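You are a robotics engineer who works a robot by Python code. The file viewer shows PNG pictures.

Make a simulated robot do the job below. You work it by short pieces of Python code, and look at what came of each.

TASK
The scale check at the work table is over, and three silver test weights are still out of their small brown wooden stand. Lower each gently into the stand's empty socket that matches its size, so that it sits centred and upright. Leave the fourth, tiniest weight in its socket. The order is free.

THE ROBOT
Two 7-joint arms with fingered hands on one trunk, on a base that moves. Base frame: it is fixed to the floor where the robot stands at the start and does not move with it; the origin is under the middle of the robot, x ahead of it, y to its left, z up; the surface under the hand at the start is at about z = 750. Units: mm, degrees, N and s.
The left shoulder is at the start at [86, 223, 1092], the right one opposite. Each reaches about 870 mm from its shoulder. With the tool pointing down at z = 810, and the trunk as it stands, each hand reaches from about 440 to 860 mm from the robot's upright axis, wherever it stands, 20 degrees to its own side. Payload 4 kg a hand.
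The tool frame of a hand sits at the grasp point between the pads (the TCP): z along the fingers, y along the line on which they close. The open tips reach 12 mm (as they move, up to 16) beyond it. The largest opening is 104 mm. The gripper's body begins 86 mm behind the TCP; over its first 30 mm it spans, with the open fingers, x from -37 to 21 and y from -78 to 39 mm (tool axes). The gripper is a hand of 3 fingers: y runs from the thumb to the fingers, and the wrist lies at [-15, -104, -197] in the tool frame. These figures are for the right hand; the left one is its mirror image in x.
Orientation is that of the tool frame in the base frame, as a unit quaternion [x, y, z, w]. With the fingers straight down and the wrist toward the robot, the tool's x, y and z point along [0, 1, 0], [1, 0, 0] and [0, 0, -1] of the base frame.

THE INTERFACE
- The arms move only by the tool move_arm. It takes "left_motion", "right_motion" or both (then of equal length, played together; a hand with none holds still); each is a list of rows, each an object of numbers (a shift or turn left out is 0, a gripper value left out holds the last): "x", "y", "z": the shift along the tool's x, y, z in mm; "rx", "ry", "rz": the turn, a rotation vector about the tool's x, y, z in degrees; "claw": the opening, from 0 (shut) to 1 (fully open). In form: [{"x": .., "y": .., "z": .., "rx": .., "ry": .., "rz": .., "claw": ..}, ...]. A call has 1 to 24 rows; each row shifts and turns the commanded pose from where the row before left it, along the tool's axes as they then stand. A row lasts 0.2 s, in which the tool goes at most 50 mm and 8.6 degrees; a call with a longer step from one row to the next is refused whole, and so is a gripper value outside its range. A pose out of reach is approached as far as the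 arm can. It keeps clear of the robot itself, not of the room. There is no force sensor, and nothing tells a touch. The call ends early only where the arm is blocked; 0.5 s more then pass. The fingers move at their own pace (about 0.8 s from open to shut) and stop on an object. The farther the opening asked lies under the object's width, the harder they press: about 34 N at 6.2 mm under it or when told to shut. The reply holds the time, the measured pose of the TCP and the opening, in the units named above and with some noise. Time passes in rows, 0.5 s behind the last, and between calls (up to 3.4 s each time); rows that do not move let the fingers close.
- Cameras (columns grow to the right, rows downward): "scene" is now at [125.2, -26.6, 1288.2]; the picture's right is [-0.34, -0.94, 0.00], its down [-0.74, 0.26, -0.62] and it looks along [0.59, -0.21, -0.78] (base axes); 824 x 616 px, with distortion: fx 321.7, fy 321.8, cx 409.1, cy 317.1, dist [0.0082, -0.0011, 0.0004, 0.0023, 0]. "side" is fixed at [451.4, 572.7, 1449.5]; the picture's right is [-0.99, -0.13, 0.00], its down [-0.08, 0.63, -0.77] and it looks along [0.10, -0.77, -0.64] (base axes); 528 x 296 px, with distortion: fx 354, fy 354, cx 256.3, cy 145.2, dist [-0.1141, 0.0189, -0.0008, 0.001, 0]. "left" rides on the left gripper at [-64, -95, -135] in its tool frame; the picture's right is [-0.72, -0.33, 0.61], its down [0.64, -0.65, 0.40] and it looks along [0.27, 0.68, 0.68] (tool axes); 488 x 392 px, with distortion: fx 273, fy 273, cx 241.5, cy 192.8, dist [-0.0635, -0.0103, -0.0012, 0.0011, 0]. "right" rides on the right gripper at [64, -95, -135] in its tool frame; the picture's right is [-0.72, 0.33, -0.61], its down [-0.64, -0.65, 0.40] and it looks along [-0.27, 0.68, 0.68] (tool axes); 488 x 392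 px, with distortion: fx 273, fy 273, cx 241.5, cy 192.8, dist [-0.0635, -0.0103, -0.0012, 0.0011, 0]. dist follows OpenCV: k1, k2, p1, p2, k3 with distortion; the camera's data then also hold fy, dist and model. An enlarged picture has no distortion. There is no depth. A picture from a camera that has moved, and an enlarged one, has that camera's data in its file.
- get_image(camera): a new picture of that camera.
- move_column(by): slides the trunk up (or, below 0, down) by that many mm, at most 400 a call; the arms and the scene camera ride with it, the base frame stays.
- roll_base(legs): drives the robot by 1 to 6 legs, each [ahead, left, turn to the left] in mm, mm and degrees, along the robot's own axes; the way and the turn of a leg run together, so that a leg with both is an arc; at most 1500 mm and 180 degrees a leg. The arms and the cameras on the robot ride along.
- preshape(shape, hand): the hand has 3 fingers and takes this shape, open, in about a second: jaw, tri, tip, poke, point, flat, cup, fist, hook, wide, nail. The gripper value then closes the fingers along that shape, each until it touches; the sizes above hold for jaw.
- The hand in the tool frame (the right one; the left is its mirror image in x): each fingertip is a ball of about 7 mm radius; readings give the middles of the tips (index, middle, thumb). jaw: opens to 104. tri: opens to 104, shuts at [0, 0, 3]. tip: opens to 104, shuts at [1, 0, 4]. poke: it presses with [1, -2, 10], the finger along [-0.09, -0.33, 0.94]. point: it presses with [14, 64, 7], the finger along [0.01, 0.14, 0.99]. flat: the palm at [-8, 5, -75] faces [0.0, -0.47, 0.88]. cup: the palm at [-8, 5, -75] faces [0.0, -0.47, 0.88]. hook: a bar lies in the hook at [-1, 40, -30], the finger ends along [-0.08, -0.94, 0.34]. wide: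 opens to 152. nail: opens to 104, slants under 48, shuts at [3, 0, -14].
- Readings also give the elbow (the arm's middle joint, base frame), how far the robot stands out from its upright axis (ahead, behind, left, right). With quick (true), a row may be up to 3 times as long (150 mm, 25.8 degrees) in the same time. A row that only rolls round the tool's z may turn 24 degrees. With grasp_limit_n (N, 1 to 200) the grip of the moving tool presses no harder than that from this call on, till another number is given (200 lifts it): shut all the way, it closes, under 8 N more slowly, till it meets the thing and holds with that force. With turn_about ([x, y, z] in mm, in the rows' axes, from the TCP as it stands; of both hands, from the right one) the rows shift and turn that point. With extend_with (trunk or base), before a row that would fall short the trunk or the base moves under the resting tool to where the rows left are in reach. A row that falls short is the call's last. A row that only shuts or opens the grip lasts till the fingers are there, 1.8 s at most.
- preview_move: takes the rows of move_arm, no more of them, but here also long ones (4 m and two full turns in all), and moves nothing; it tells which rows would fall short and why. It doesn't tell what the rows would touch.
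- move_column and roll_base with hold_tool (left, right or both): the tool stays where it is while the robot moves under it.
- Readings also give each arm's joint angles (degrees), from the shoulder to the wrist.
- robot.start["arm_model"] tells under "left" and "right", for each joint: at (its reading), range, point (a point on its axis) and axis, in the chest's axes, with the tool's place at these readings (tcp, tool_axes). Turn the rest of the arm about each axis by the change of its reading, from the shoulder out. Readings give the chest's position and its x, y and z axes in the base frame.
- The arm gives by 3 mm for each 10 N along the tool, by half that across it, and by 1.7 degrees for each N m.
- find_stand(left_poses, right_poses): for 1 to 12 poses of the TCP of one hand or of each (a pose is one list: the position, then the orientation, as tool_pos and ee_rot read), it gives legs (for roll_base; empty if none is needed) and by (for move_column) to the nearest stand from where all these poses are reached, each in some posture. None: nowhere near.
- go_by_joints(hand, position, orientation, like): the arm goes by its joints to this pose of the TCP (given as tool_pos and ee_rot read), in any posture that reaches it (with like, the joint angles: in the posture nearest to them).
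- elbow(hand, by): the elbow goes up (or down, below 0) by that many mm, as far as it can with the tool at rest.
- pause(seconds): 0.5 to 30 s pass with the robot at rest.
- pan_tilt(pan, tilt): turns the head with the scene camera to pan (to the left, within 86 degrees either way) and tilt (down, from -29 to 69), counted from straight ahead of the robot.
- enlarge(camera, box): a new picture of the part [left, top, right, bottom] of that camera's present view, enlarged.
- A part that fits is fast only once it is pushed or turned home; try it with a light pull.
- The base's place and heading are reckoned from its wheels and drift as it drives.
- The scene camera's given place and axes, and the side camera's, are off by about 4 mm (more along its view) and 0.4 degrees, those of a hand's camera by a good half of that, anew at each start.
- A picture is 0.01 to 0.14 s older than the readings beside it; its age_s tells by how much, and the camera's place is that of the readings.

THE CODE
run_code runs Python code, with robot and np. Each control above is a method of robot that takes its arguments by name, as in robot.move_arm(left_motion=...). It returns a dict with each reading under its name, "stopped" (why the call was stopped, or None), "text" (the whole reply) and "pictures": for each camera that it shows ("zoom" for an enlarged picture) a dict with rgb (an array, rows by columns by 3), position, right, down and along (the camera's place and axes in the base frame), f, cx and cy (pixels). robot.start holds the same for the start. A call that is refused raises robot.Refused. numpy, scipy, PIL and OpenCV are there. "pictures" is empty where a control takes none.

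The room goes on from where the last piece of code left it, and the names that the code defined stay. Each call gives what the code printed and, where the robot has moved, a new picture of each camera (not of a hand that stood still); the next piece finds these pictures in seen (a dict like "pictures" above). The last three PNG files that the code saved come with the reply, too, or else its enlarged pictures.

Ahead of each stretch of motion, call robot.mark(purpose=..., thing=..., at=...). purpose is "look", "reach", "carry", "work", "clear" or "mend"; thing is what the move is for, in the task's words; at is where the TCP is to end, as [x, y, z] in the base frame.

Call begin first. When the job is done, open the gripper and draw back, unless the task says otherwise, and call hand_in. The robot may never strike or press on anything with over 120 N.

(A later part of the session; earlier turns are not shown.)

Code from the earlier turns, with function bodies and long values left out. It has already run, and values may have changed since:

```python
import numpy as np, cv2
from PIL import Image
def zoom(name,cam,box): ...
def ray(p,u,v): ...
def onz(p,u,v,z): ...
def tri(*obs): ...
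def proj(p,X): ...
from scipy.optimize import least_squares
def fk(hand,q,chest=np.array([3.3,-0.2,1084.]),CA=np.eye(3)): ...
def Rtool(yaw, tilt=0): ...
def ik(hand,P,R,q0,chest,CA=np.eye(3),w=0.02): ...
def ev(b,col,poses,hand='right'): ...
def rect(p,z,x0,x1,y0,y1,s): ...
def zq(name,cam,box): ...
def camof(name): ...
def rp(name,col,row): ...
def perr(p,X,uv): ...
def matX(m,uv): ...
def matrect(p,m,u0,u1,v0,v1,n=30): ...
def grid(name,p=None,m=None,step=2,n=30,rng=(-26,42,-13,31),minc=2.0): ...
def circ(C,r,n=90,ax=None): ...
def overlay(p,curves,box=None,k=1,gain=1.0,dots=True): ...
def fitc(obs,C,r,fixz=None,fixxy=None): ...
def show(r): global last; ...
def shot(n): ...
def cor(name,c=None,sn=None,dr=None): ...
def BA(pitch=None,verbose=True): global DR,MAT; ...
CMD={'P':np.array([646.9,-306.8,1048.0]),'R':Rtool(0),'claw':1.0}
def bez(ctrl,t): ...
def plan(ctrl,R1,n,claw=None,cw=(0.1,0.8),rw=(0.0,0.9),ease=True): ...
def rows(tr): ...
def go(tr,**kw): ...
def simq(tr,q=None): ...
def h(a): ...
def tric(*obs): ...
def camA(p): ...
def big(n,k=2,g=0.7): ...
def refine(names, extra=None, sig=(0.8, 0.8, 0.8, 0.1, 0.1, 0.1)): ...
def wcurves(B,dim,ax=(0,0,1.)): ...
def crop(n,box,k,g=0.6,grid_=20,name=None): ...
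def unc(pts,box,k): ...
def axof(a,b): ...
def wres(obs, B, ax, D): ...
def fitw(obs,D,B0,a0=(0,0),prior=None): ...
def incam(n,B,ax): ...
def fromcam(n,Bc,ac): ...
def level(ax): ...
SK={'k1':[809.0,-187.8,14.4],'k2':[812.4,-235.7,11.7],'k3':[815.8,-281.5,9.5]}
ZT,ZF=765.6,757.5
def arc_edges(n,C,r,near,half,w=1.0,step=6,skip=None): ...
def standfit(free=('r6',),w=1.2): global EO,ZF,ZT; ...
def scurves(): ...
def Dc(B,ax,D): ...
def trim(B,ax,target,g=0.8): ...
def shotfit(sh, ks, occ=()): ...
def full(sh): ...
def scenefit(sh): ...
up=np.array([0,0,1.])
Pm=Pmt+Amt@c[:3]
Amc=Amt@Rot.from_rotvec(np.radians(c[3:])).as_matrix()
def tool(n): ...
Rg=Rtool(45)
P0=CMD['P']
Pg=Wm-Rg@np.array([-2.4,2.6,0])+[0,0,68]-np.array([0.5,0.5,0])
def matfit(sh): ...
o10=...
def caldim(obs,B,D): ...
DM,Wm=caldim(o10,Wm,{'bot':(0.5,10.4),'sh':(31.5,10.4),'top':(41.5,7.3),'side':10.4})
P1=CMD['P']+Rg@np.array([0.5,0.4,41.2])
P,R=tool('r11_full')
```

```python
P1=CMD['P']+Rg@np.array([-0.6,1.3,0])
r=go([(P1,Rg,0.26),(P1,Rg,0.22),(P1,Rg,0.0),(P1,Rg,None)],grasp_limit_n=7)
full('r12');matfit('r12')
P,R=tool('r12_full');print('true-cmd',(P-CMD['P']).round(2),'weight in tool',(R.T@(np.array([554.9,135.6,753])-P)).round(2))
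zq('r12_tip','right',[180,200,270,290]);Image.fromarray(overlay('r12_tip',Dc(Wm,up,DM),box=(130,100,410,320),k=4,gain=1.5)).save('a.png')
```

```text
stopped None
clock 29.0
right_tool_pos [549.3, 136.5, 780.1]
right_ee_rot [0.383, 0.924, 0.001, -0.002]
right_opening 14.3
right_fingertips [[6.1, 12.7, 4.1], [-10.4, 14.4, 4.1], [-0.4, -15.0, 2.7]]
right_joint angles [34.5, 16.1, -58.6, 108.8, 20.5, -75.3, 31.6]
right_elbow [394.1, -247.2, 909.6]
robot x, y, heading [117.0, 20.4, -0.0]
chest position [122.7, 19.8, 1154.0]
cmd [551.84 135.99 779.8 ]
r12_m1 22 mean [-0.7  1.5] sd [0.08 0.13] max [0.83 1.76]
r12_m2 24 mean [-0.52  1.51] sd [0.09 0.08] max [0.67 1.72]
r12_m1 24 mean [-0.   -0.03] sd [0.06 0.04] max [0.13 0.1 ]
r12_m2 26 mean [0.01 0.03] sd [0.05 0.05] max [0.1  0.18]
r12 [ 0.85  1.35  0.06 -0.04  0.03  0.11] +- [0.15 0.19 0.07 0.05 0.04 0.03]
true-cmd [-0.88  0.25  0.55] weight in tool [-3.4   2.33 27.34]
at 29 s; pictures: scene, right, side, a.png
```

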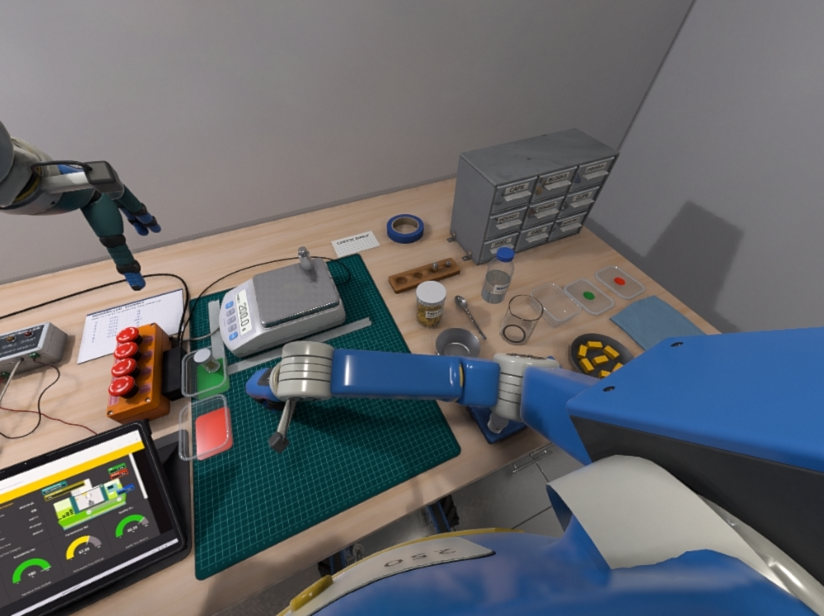

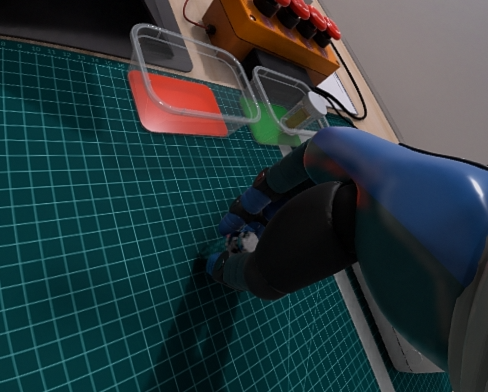

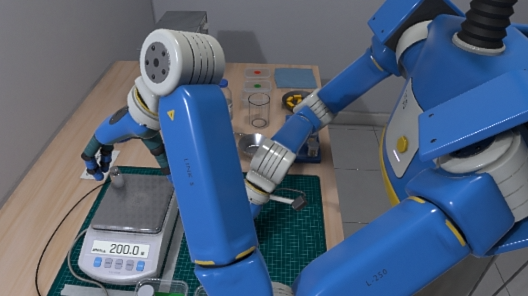

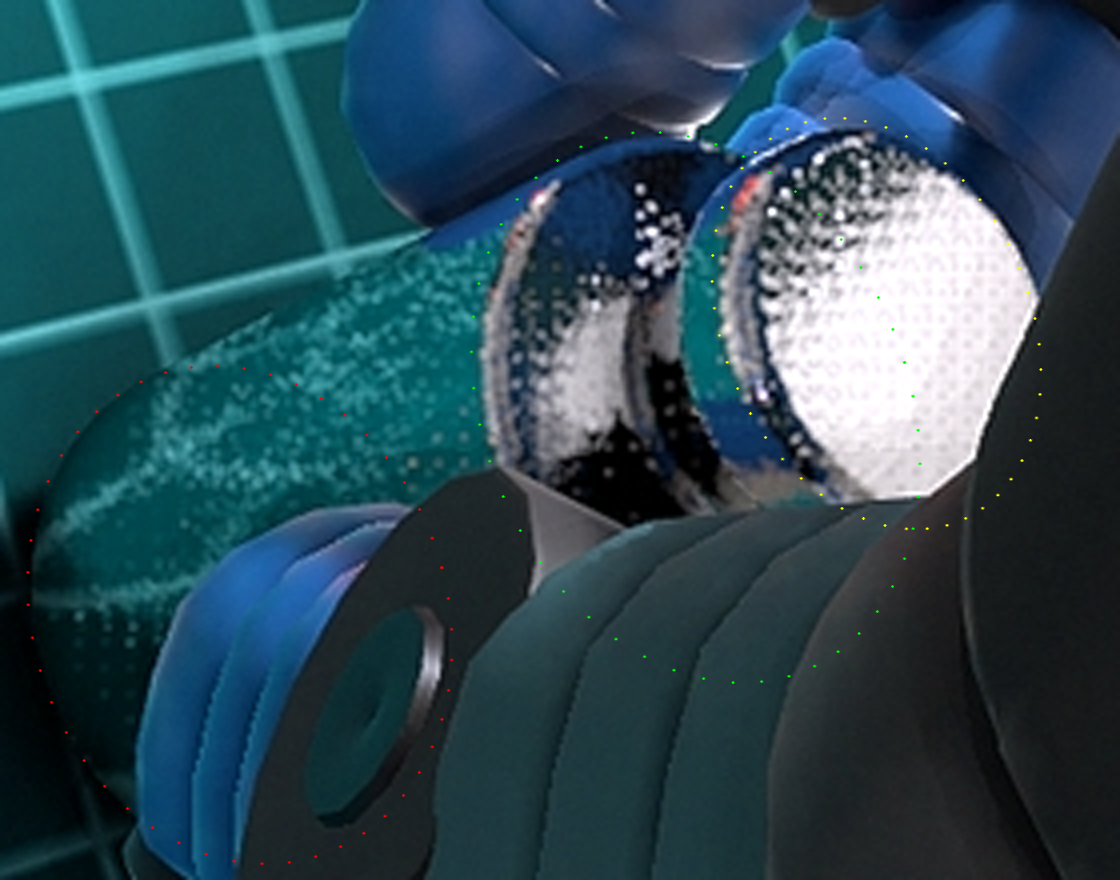

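```python
HELD=incam('r12_full',np.array([554.95,135.55,753.1]),axof(0.1,-0.6))
def placepose(k,zb,yaw=10,off=(0,0.5,2.5)):
    Bt=Pm+Amc@HELD[0];at=Amc@HELD[1]
    Rp=Rtool(yaw);Rp=level(Rp@at)@Rp
    return np.array([SK[k][0],SK[k][1],zb])-Rp@Bt-np.array(off),Rp
Ph,Rp=placepose('k2',776);P0=CMD['P']
tr=plan([P0+[0,0,110],[690,-60,940],Ph+[0,0,150],Ph],Rp,18,rw=(0.15,0.85))
print(np.array([t[0] for t in tr]).round())
pv=robot.preview_move(right_motion=rows(tr))['text'];print(pv)
assert 'every row' in pv
robot.mark(purpose='carry',thing='middle test weight',at=[float(Ph[0]),float(Ph[1]),float(Ph[2]-18)])
r=go(tr)
full('r13');shotfit('r13',['k1','k2'],occ=['k2'])
Bp,ap=fromcam('r13_full',*HELD);print('held now',Bp.round(2),np.degrees(ap[:2]).round(2),SK['k2'])
zq('r13_tip','right',[180,200,270,290]);zq('s13_tip','scene',[395,245,455,290]);scenefit('s13')
Image.fromarray(overlay('r13_tip',Dc(Bp,ap,DM)+scurves(),box=(70,100,410,360),k=4,gain=1.6)).save('a.png')
Image.fromarray(overlay('s13_tip',Dc(Bp,ap,DM)+scurves(),box=(240,150,600,450),k=3,gain=1.6)).save('b.png')
```

```text
[[ 552.  135.  789.]
 [ 555.  132.  805.]
 [ 562.  122.  825.]
 [ 574.  105.  846.]
 [ 591.   81.  865.]
 [ 611.   52.  881.]
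 [ 633.   20.  894.]
 [ 658.  -15.  904.]
 [ 683.  -51.  911.]
 [ 709.  -88.  914.]
 [ 733. -123.  913.]
 [ 757. -157.  906.]
 [ 778. -187.  893.]
 [ 794. -210.  873.]
 [ 804. -224.  849.]
 [ 808. -231.  826.]
 [ 810. -233.  810.]
 [ 810. -233.  801.]]
every row is in reach
right fingertips at the last pose, as now bent (base frame): [[821.0, -224.0, 797.0], [826.0, -240.0, 797.0], [794.0, -235.0, 798.0]]
stopped None
clock 33.5
right_tool_pos [807.9, -232.1, 800.8]
right_ee_rot [0.642, 0.766, -0.004, -0.001]
right_opening 14.6
right_fingertips [[6.6, 12.3, 4.5], [-10.4, 14.4, 4.1], [-0.4, -15.0, 2.7]]
right_joint angles [36.3, 38.3, -25.5, 79.4, 39.7, -63.2, 14.7]
right_elbow [403.8, -371.7, 970.7]
robot x, y, heading [117.0, 20.4, -0.0]
chest position [124.8, 18.7, 1154.1]
cmd [ 809.84 -232.92  800.74]
r13_m1 17 mean [-1.1  -0.82] sd [0.15 0.1 ] max [1.37 1.01]
r13_m1 18 mean [0. 0.] sd [0.03 0.03] max [0.06 0.04]
r13 [ 0.26 -0.9  -0.22 -0.04 -0.01  0.05] +- [0.34 0.24 0.28 0.04 0.07 0.06]
r13 [ 0.48 -0.86 -0.21 -0.05 -0.05  0.06] +- [0.14 0.1  0.11 0.02 0.04 0.02] rms 0.49 108
held now [ 810.9  -236.56  774.49] [0.04 0.01] [np.float64(812.5928645410306), np.float64(-235.5377830169351), np.float64(12.23754235835187)]
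s13_m1 267 mean [0.02 0.03] sd [0.07 0.05] max [0.21 0.38]
s13_m2 64 mean [-0.05 -0.06] sd [0.06 0.05] max [0.2  0.27]
s13_m1 266 mean [0.01 0.02] sd [0.07 0.04] max [0.22 0.35]
s13_m2 65 mean [-0.06 -0.08] sd [0.05 0.05] max [0.21 0.27]
s13 [ 0.03 -0.08 -0.02 -0.01 -0.    0.  ] +- [0.16 0.11 0.05 0.01 0.01 0.01]
at 34 s; pictures: scene, right, side, a.png, b.png
```

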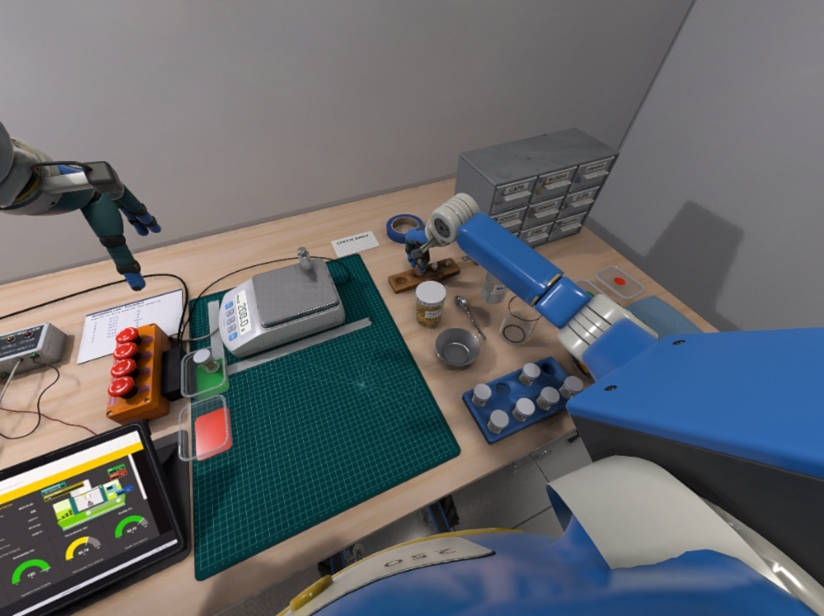

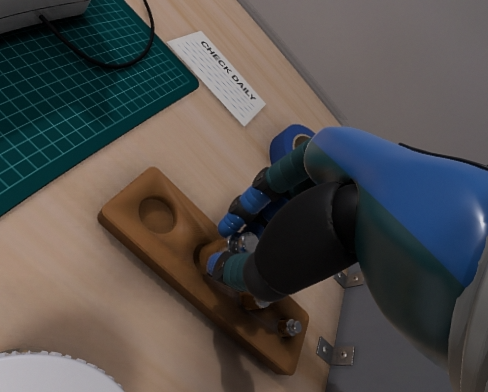

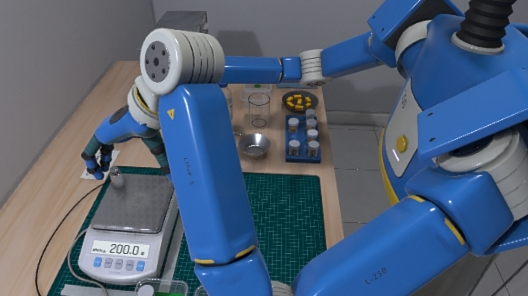

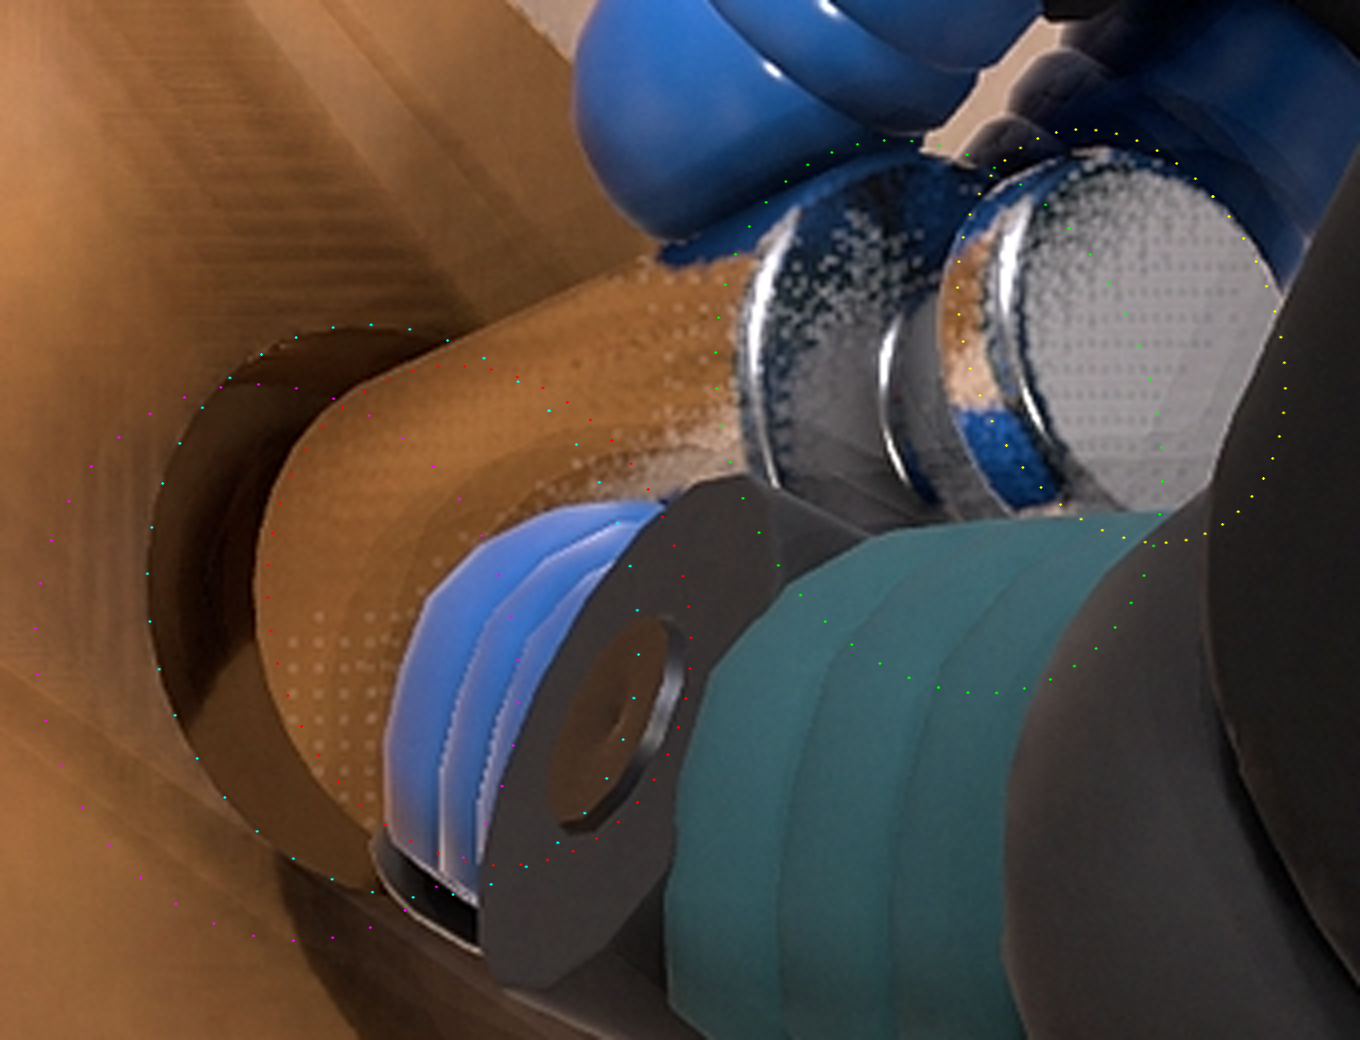

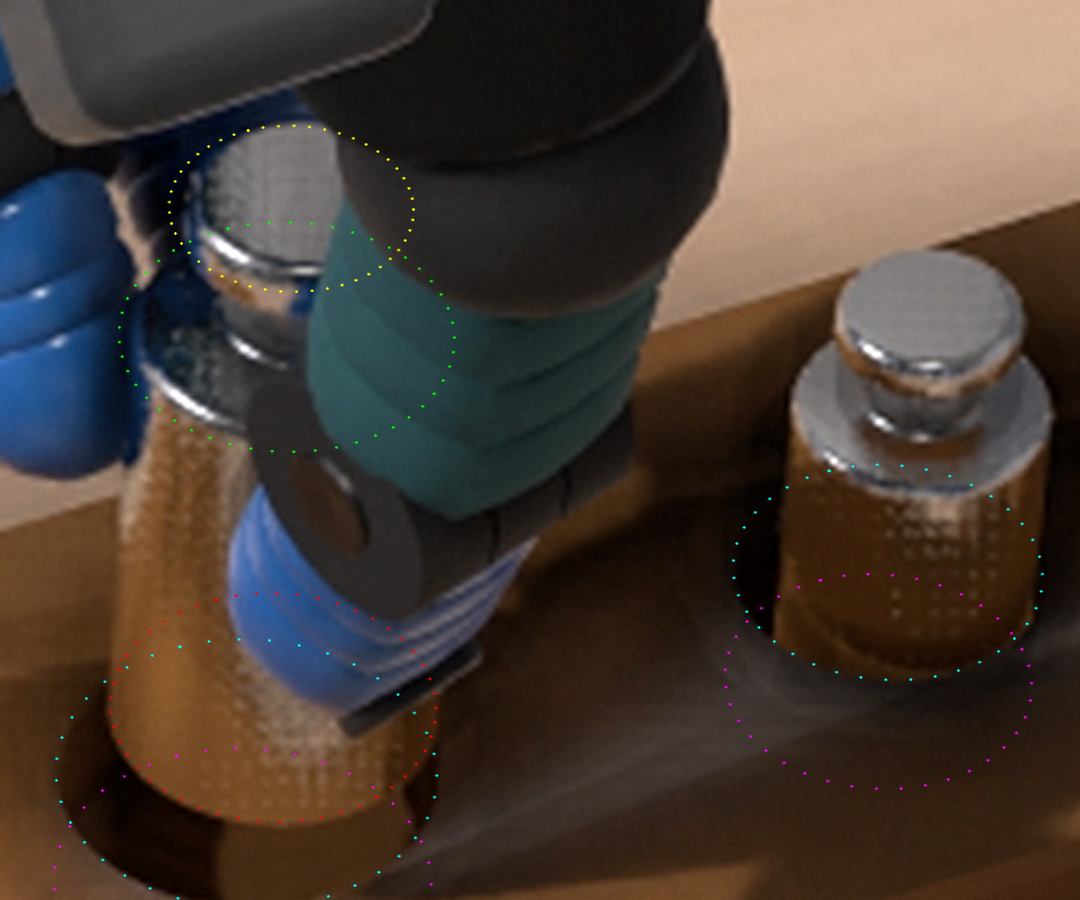

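```python
bx=(70,100)
o13={'r13_tip':{'bot':unc([(340,398),(290,450),(260,530),(256,610),(275,695),(315,775),(365,828)],bx,4),'side':unc([(420,357),(500,322),(580,285),(650,254)],bx,4),
'sh':unc([(790,207),(752,262),(735,340),(737,410),(748,470),(900,152)],bx,4),
'top':unc([(1100,147),(1170,168),(1235,218),(1278,290),(1020,190),(987,255),(985,330),(1010,405),(1050,465)],bx,4)},
's13_tip':{'bot':unc([(110,725),(135,775),(190,812),(270,824),(350,812),(410,775)],(240,150),3),'side':unc([(122,480),(116,580),(110,670)],(240,150),3)}}
dv=Bp-cor('r13_tip')['position'];dv/=np.linalg.norm(dv)
B13,ax13=fitw(o13,DM,Bp,prior=lambda B,ax:[(B-Bp)@dv/0.15])
HELD=incam('r13_tip',B13,ax13)
P1,R1=trim(B13,ax13,[SK['k2'][0]+0.2,SK['k2'][1]+0.2,766.5])
print(P1-CMD['P'])
r=go(plan([np.r_[P1[:2],CMD['P'][2]-1],P1],R1,4,rw=(0,0.6)))
full('r14');shotfit('r14',['k1'])
Bp,ap=fromcam('r14_full',*HELD);print('held now',Bp.round(2),np.degrees(ap[:2]).round(2),SK['k2'])
zq('r14_tip','right',[180,200,270,290]);zq('s14_tip','scene',[395,248,455,293]);scenefit('s14')
Image.fromarray(overlay('r14_tip',Dc(Bp,ap,DM)+scurves(),box=(70,100,410,360),k=3,gain=1.6)).save('a.png')
Image.fromarray(overlay('s14_tip',Dc(Bp,ap,DM)+scurves(),box=(240,150,600,450),k=3,gain=1.6)).save('b.png')
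```

```text
B [ 810.33 -236.28  774.11] tilt x,y [ 1.61 -2.03] +- [0.1  0.07 0.14 0.18 0.13] rms 0.113
[ 1.86163466  1.69262408 -7.73494704]
stopped None
clock 34.6
right_tool_pos [811.0, -230.1, 792.8]
right_ee_rot [0.642, 0.766, -0.007, 0.014]
right_opening 14.6
right_fingertips [[6.6, 12.3, 4.5], [-10.4, 14.4, 4.1], [-0.4, -15.0, 2.7]]
right_joint angles [36.0, 37.7, -26.5, 79.3, 37.0, -61.9, 15.5]
right_elbow [405.7, -367.6, 968.9]
robot x, y, heading [117.0, 20.4, -0.0]
chest position [124.8, 18.7, 1154.1]
cmd [ 811.7  -231.23  793.  ]
r14_m1 17 mean [0.79 1.53] sd [0.08 0.12] max [0.95 1.76]
r14_m1 18 mean [-0.01  0.01] sd [0.03 0.03] max [0.07 0.08]
r14 [ 0.29  1.11 -0.09 -0.06  0.05  0.  ] +- [0.34 0.22 0.29 0.04 0.08 0.06]
r14 [ 0.4   1.15 -0.15 -0.07  0.04  0.  ] +- [0.13 0.1  0.12 0.03 0.04 0.02] rms 0.32 88
held now [ 812.55 -234.56  766.02] [ 0.56 -0.59] [np.float64(812.5928645410306), np.float64(-235.5377830169351), np.float64(12.23754235835187)]
s14_m1 266 mean [ 0.01 -0.02] sd [0.07 0.05] max [0.21 0.33]
s14_m2 64 mean [-0.09 -0.11] sd [0.05 0.05] max [0.23 0.32]
s14_m1 266 mean [0.01 0.02] sd [0.07 0.04] max [0.21 0.36]
s14_m2 64 mean [-0.06 -0.08] sd [0.05 0.05] max [0.21 0.29]
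s14 [-0.01 -0.02 -0.06 -0.   -0.   -0.  ] +- [0.16 0.11 0.05 0.01 0.01 0.01]
at 35 s; pictures: scene, right, side, a.png, b.png
```

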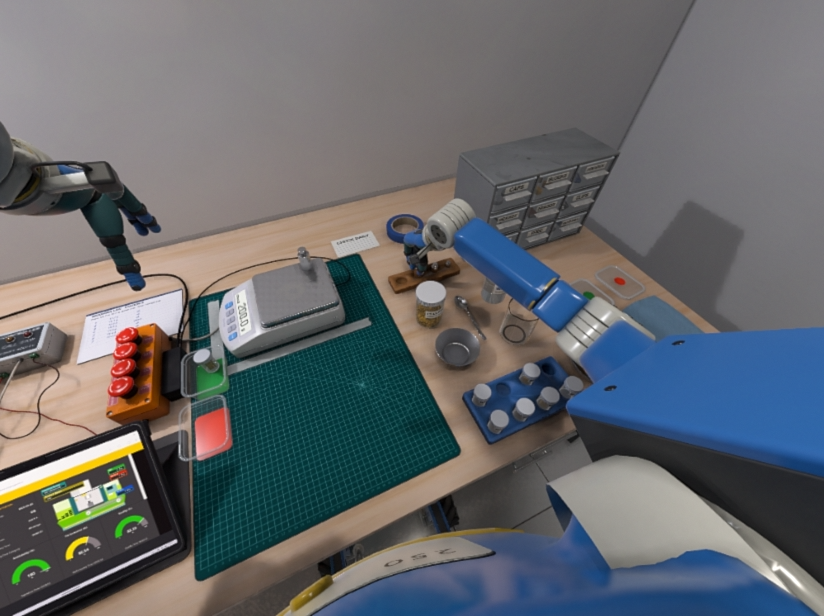

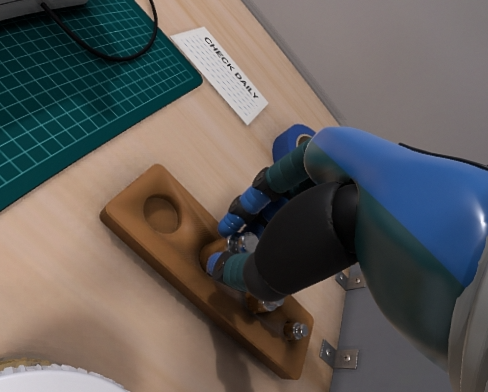

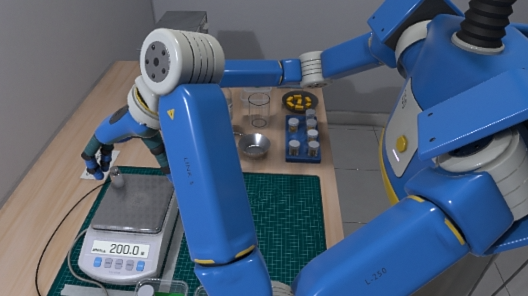

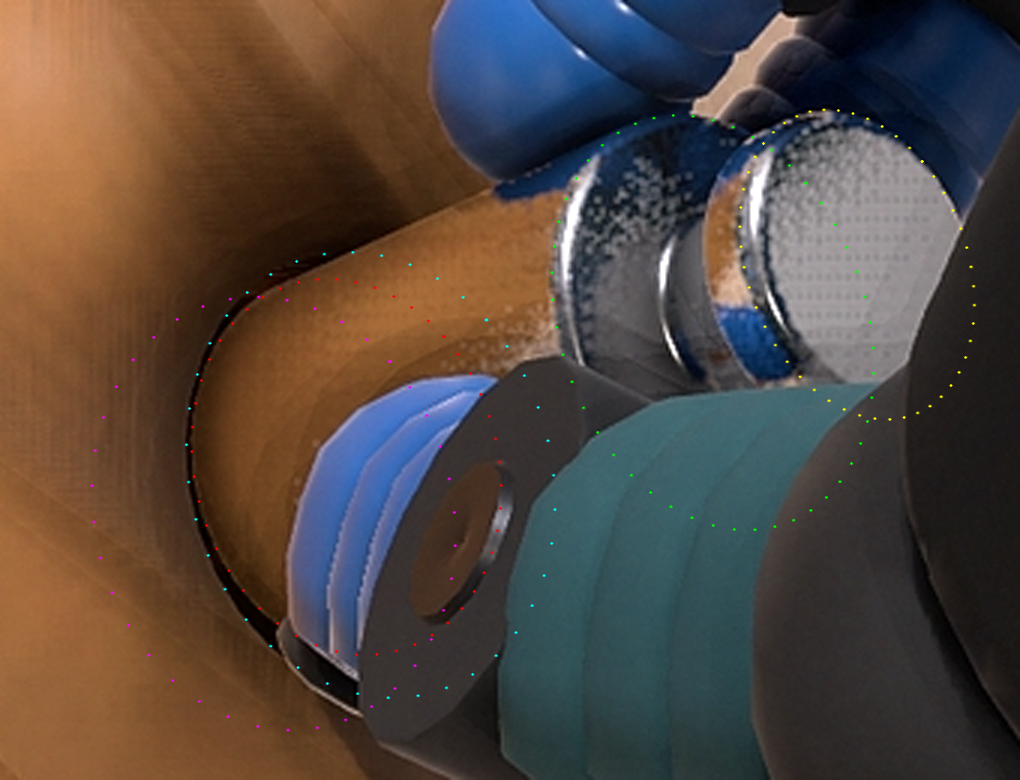

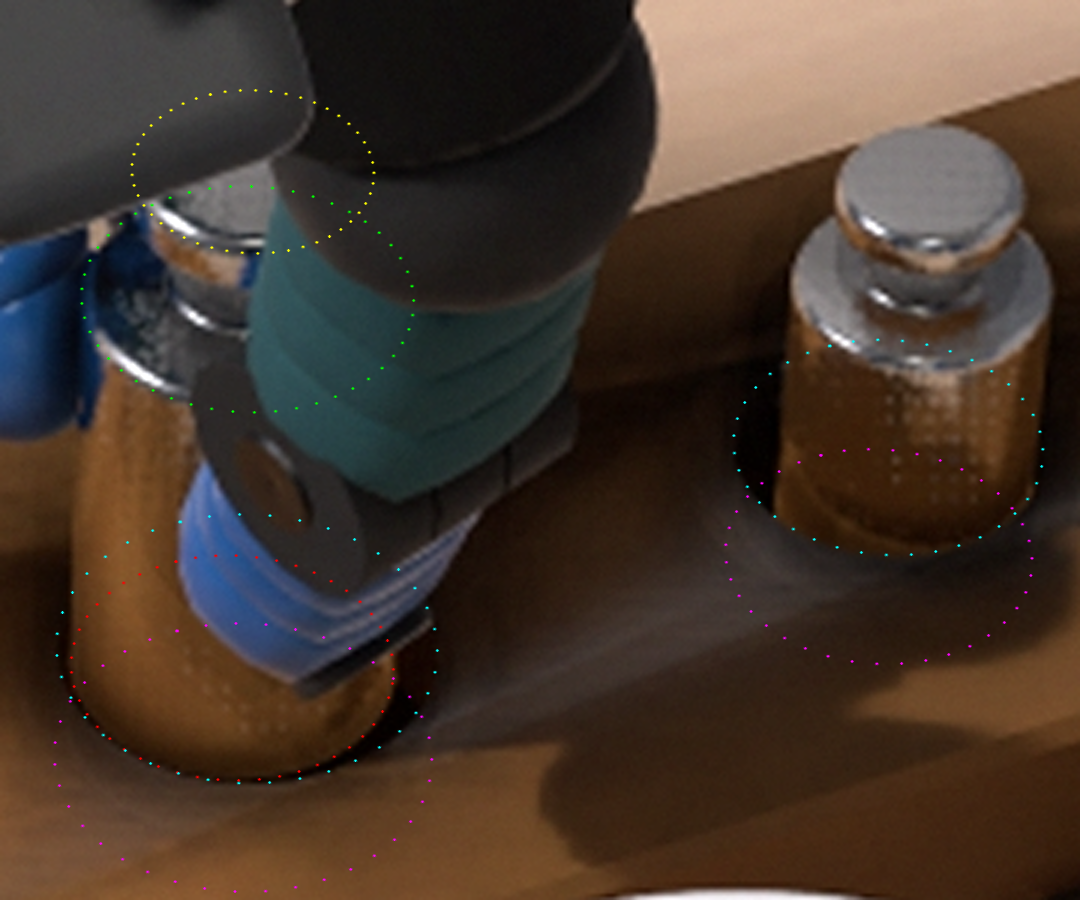

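```python
P1=CMD['P']+[0.45,-0.7,-8.7]
r=go(plan([np.r_[P1[:2],CMD['P'][2]-2],P1],CMD['R'],5))
full('r15');shotfit('r15',['k1'])
Bp,ap=fromcam('r15_full',*HELD);print('held now',Bp.round(2),np.degrees(ap[:2]).round(2),SK['k2'],ZF)
zq('r15_tip','right',[180,200,270,290]);zq('s15_tip','scene',[395,248,455,293]);scenefit('s15')
Image.fromarray(overlay('r15_tip',Dc(Bp,ap,DM)+scurves(),box=(70,100,410,360),k=3,gain=1.6)).save('a.png')
Image.fromarray(overlay('s15_tip',Dc(Bp,ap,DM)+scurves(),box=(240,150,600,450),k=3,gain=1.6)).save('b.png')
```

```text
stopped None
clock 35.8
right_tool_pos [811.9, -231.1, 784.3]
right_ee_rot [0.642, 0.766, -0.006, 0.014]
right_opening 14.1
right_fingertips [[6.6, 12.3, 4.5], [-10.4, 14.4, 4.1], [-0.4, -15.0, 2.7]]
right_joint angles [35.8, 37.1, -26.7, 78.0, 36.8, -60.7, 15.1]
right_elbow [402.4, -368.2, 966.5]
robot x, y, heading [117.0, 20.4, -0.0]
chest position [124.8, 18.8, 1154.1]
cmd [ 812.15 -231.93  784.3 ]
r15_m1 18 mean [ 0.48 -0.44] sd [0.09 0.06] max [0.63 0.55]
r15_m1 18 mean [-0.  0.] sd [0.03 0.03] max [0.07 0.07]
r15 [-0.29  0.21 -0.61  0.01 -0.03  0.04] +- [0.32 0.2  0.3  0.04 0.07 0.06]
r15 [-0.19  0.34 -0.46  0.02 -0.09  0.08] +- [0.13 0.09 0.13 0.03 0.04 0.02] rms 0.3 88
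held now [ 813.94 -235.15  757.28] [ 0.5  -0.59] [np.float64(812.5928645410306), np.float64(-235.5377830169351), np.float64(12.23754235835187)] 757.1505853311262
s15_m1 263 mean [-0.06  0.06] sd [0.07 0.05] max [0.28 0.44]
s15_m2 65 mean [-0.15 -0.03] sd [0.05 0.05] max [0.29 0.23]
s15_m1 265 mean [0.01 0.02] sd [0.07 0.05] max [0.22 0.39]
s15_m2 64 mean [-0.06 -0.08] sd [0.05 0.05] max [0.2  0.27]
s15 [ 0.04 -0.11  0.   -0.   -0.   -0.  ] +- [0.16 0.11 0.05 0.01 0.01 0.01]
at 36 s; pictures: scene, right, side, a.png, b.png
```

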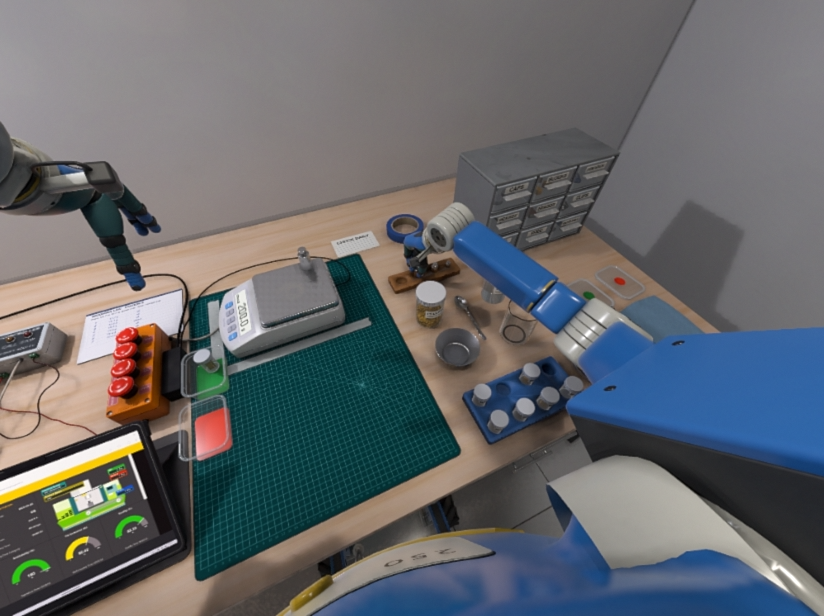

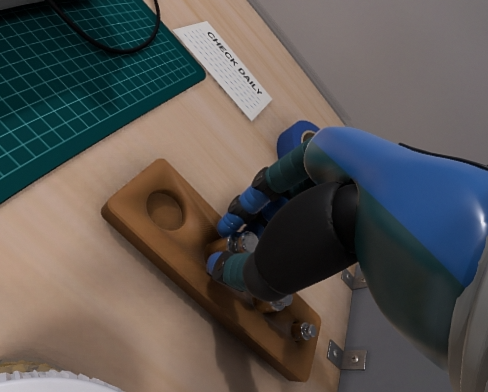

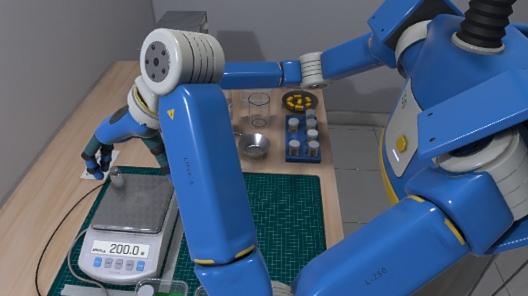

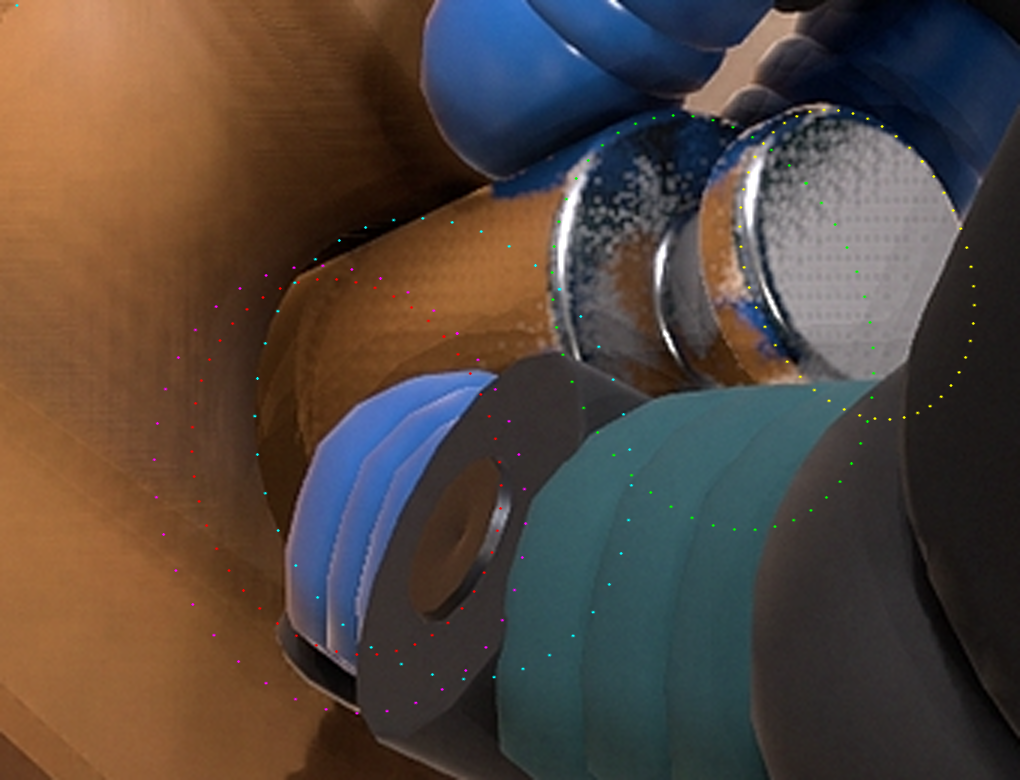

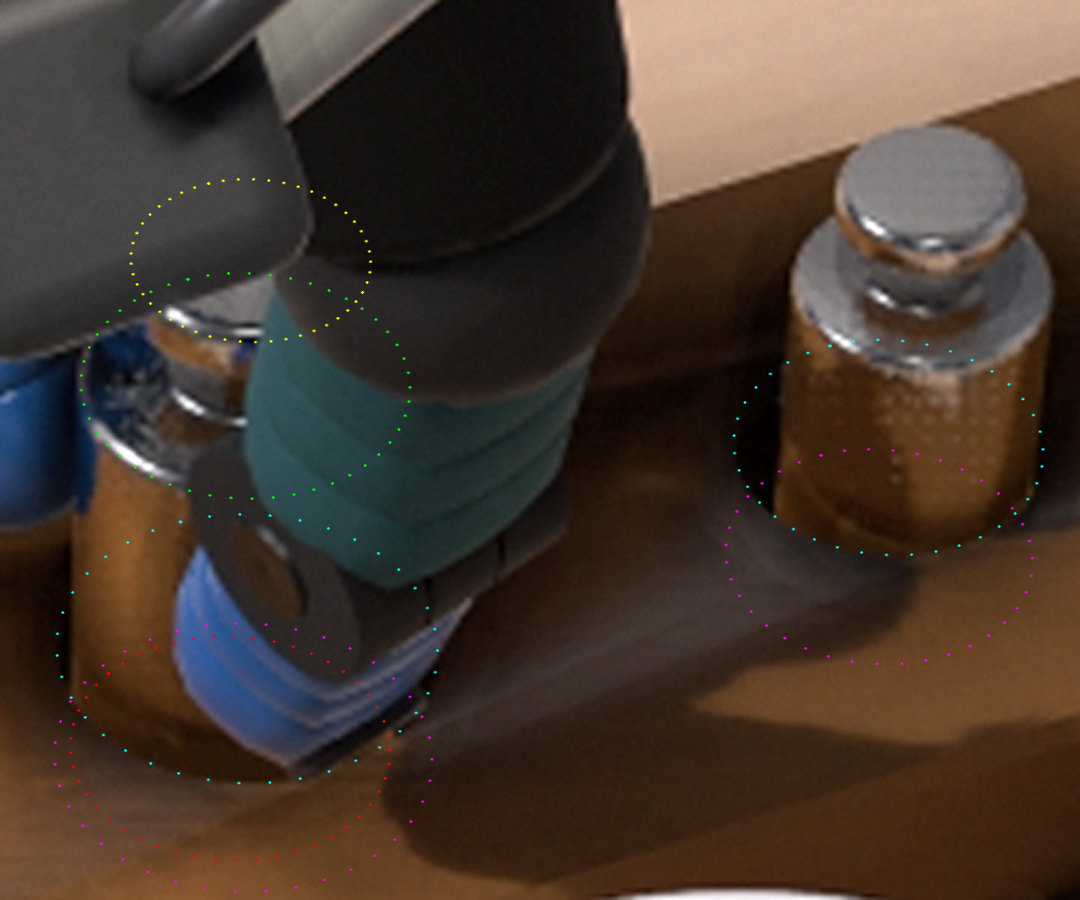

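```python
robot.mark(purpose='clear',thing='middle test weight',at=[811,-232,829])
P0,Rr=CMD['P']+[-0.9,-0.35,-0.2],CMD['R'].copy()
tr=[(P0,Rr,None),(P0,Rr,None),(P0,Rr,0.24),(P0,Rr,0.34)]+[(P0+[0,0,dz],Rr,None) for dz in(5,16,31,45)]
r=go(tr)
full('r16');shotfit('r16',['k1'])
zq('r16_tip','right',[160,215,250,305]);zq('s16_tip','scene',[395,248,455,293]);scenefit('s16')
Bk=np.array([SK['k2'][0],SK['k2'][1],ZF])
Image.fromarray(overlay('r16_tip',Dc(Bk,up,DM)+scurves(),box=(80,90,360,320),k=4,gain=1.6)).save('a.png')
Image.fromarray(overlay('s16_tip',Dc(Bk,up,DM)+scurves(),box=(240,150,600,450),k=3,gain=1.6)).save('b.png')
```

```text
stopped None
clock 38.9
right_tool_pos [809.0, -230.8, 831.1]
right_ee_rot [0.643, 0.766, -0.006, 0.014]
right_opening 34.3
right_fingertips [[5.8, 24.0, 3.7], [-11.1, 25.0, 3.8], [-0.7, -25.5, 3.3]]
right_joint angles [37.4, 39.5, -25.0, 83.2, 38.5, -66.7, 16.4]
right_elbow [409.1, -375.8, 974.3]
robot x, y, heading [117.0, 20.4, -0.0]
chest position [124.5, 18.8, 1154.1]
cmd [ 811.25 -232.28  829.1 ]
r16_m1 14 mean [-0.29 -0.52] sd [0.06 0.07] max [0.36 0.63]
r16_m1 15 mean [-0.  0.] sd [0.03 0.02] max [0.05 0.05]
r16 [ 0.15 -0.33 -0.22  0.01 -0.03 -0.01] +- [0.38 0.28 0.29 0.05 0.07 0.06]
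r16 [ 0.39 -0.23 -0.19  0.02 -0.08  0.  ] +- [0.17 0.15 0.15 0.03 0.04 0.02] rms 0.28 82
s16_m1 268 mean [0.05 0.01] sd [0.07 0.04] max [0.25 0.36]
s16_m2 65 mean [-0.01 -0.1 ] sd [0.06 0.04] max [0.16 0.29]
s16_m1 266 mean [0.01 0.02] sd [0.07 0.05] max [0.21 0.38]
s16_m2 65 mean [-0.06 -0.08] sd [0.05 0.04] max [0.2  0.28]
s16 [ 0.02 -0.    0.   -0.   -0.   -0.  ] +- [0.16 0.11 0.05 0.01 0.01 0.01]
at 39 s; pictures: scene, right, side, a.png, b.png
```

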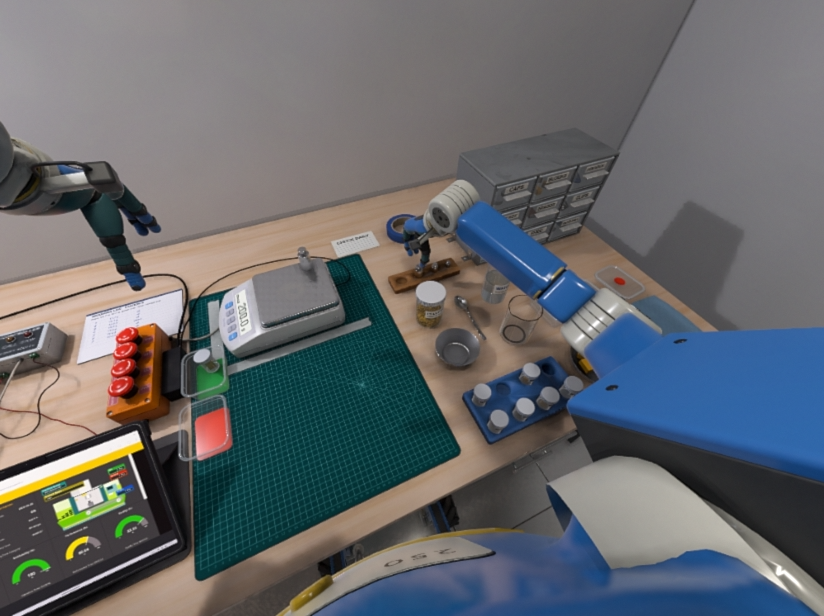

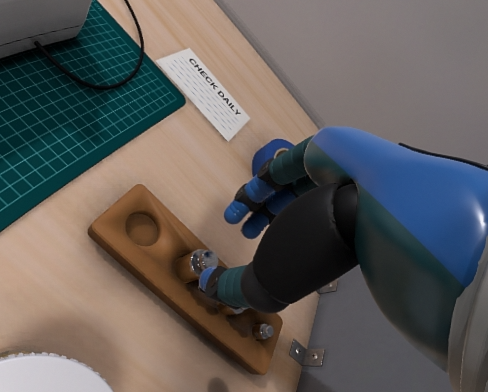

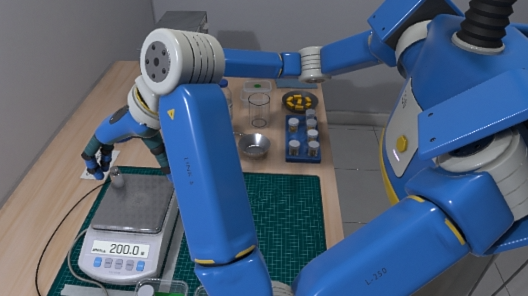

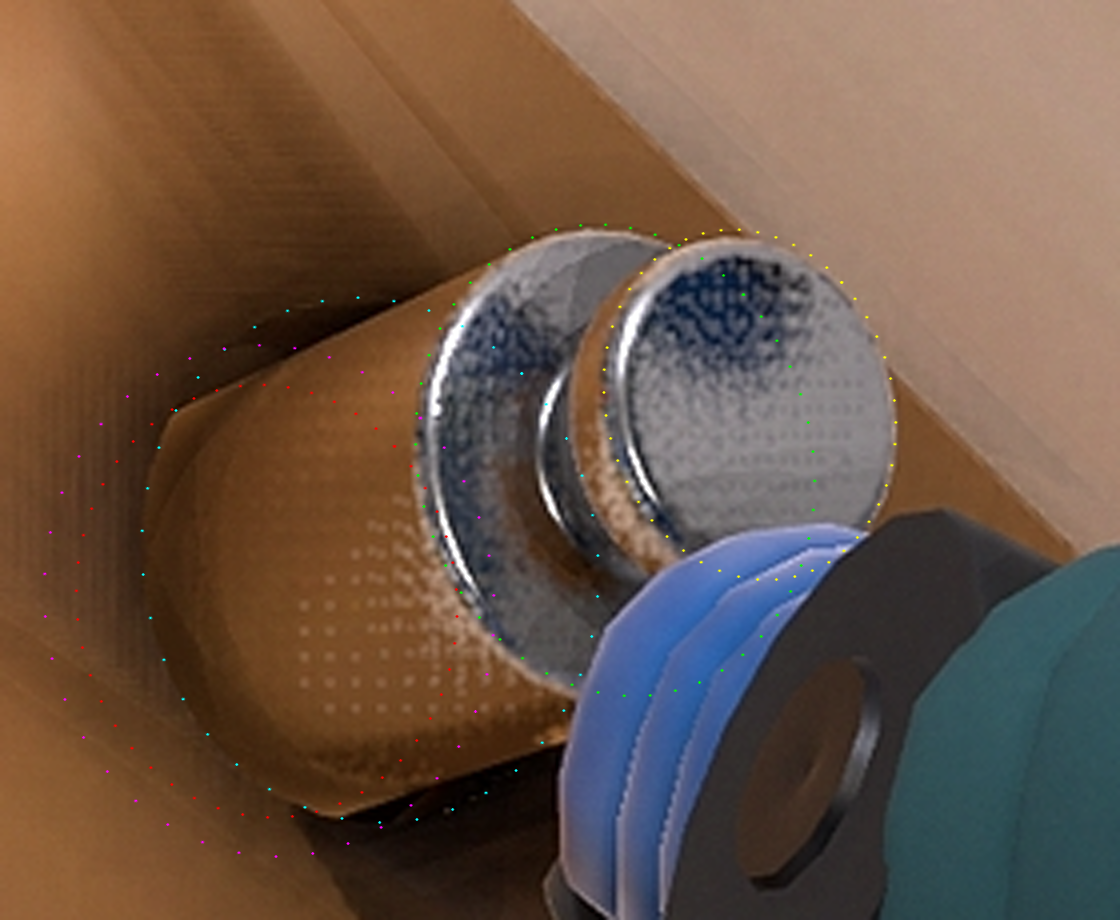

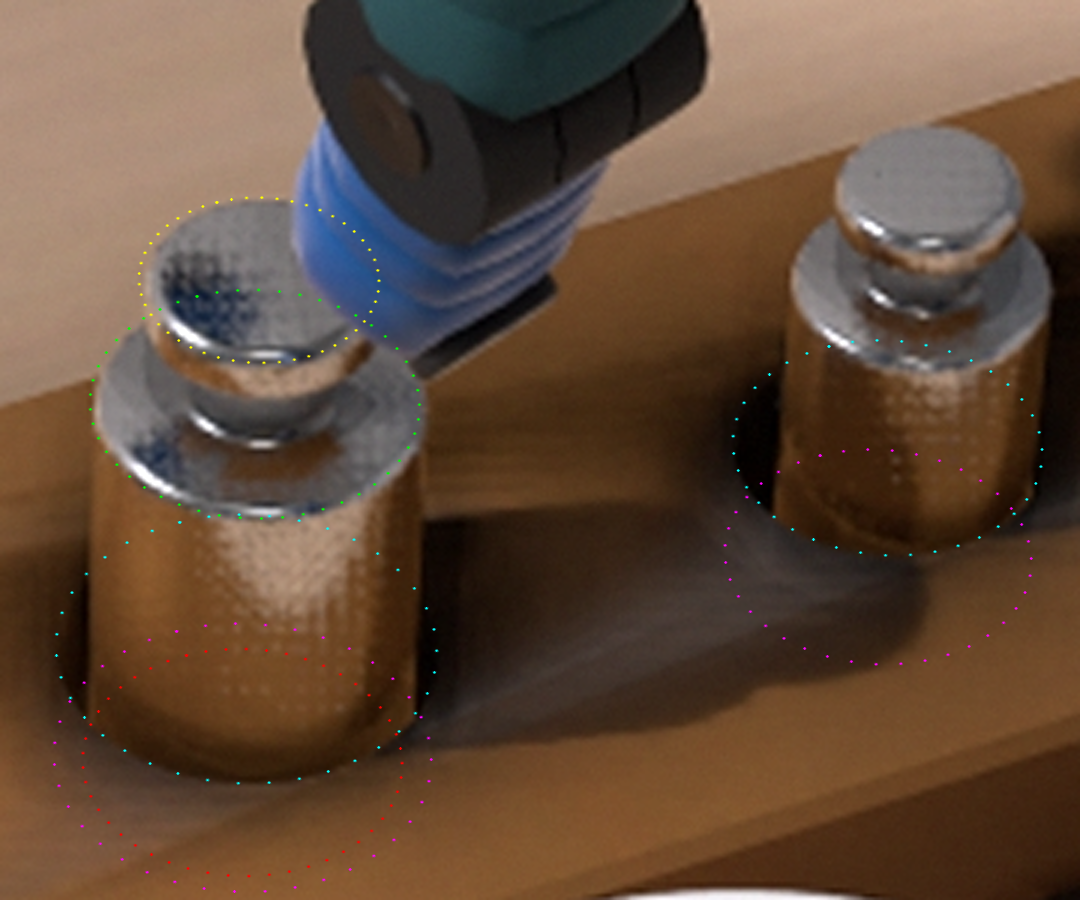

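```python
zq('s16_big','scene',[283,238,328,280]);zq('d16_big','side',[90,158,150,196])
print(tric(('s_scale',358,181),('l_scale',180,142),('d_scale',227,49)))
k=52.5/41.67
DB={'bot':(0.3,13.1),'sh':(39.6,13.1),'top':(52.5,9.4),'side':13.2};Wb=np.array([864.4,29.7,833.3])
Image.fromarray(overlay('s16_big',Dc(Wb,up,DB),k=1,gain=1.3)).save('a.png')
Image.fromarray(overlay('d16_big',Dc(Wb,up,DB),box=(160,30,330,260),k=4,gain=1.3)).save('b.png')
Rg=Rtool(25);Pg=Wb-Rg@np.array([-2.6,2.3,0])+[0,0,80]-np.array([-0.5,-0.5,1]);P0=CMD['P']
tr=plan([P0+[0,5,80],Pg+[-15,-70,50],Pg+[0,0,35],Pg],Rg,13,claw=0.43)
simq(tr);print(robot.preview_move(right_motion=rows(tr))['text'])
```

```text
(array([864.4,  29.6, 885.7]), [0.3, 0.2, 0.1])
[ 811. -231.  837.] e0.0 [ 38.  39. -25.  82.  39. -67.  15.] elb [ 412. -373.  983.] wr [ 708. -258. 1034.]
[ 812. -225.  853.] e0.0 [ 40.  39. -25.  83.  40. -68.  15.] elb [ 417. -372.  988.] wr [ 710. -254. 1049.]
[ 815. -210.  871.] e0.0 [ 42.  39. -25.  83.  41. -70.  15.] elb [ 426. -367.  995.] wr [ 713. -242. 1068.]
[ 819. -189.  889.] e0.0 [ 45.  38. -26.  83.  42. -73.  15.] elb [ 438. -357. 1002.] wr [ 719. -224. 1086.]
[ 824. -161.  905.] e0.0 [ 48.  36. -27.  82.  42. -74.  15.] elb [ 452. -343. 1010.] wr [ 726. -200. 1102.]
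[ 830. -130.  918.] e0.0 [ 51.  33. -28.  80.  42. -75.  15.] elb [ 467. -324. 1018.] wr [ 733. -173. 1115.]
[836. -96. 929.] e0.0 [ 55.  30. -29.  77.  42. -76.  15.] elb [ 481. -302. 1027.] wr [ 742. -144. 1126.]
[843. -63. 936.] e0.0 [ 58.  26. -30.  73.  41. -75.  15.] elb [ 492. -279. 1036.] wr [ 750. -114. 1133.]
[849. -31. 940.] e0.0 [ 61.  23. -31.  68.  41. -74.  14.] elb [ 501. -255. 1045.] wr [ 758.  -85. 1137.]
[855.  -3. 938.] e0.0 [ 64.  19. -32.  64.  41. -73.  14.] elb [ 508. -233. 1052.] wr [ 765.  -60. 1136.]
[859.  19. 932.] e0.0 [ 66.  16. -33.  59.  40. -71.  13.] elb [ 511. -214. 1057.] wr [ 771.  -39. 1129.]
[861.  30. 920.] e0.0 [ 66.  14. -34.  56.  40. -69.  13.] elb [ 511. -203. 1056.] wr [ 773.  -28. 1118.]
[862.  32. 912.] e0.0 [ 66.  14. -34.  56.  39. -68.  13.] elb [ 510. -201. 1053.] wr [ 774.  -26. 1110.]
every row is in reach
right fingertips at the last pose, as now bent (base frame): [[880.0, 48.0, 909.0], [888.0, 33.0, 909.0], [838.0, 22.0, 910.0]]
at 39 s; pictures: scene, side, a.png, b.png
```

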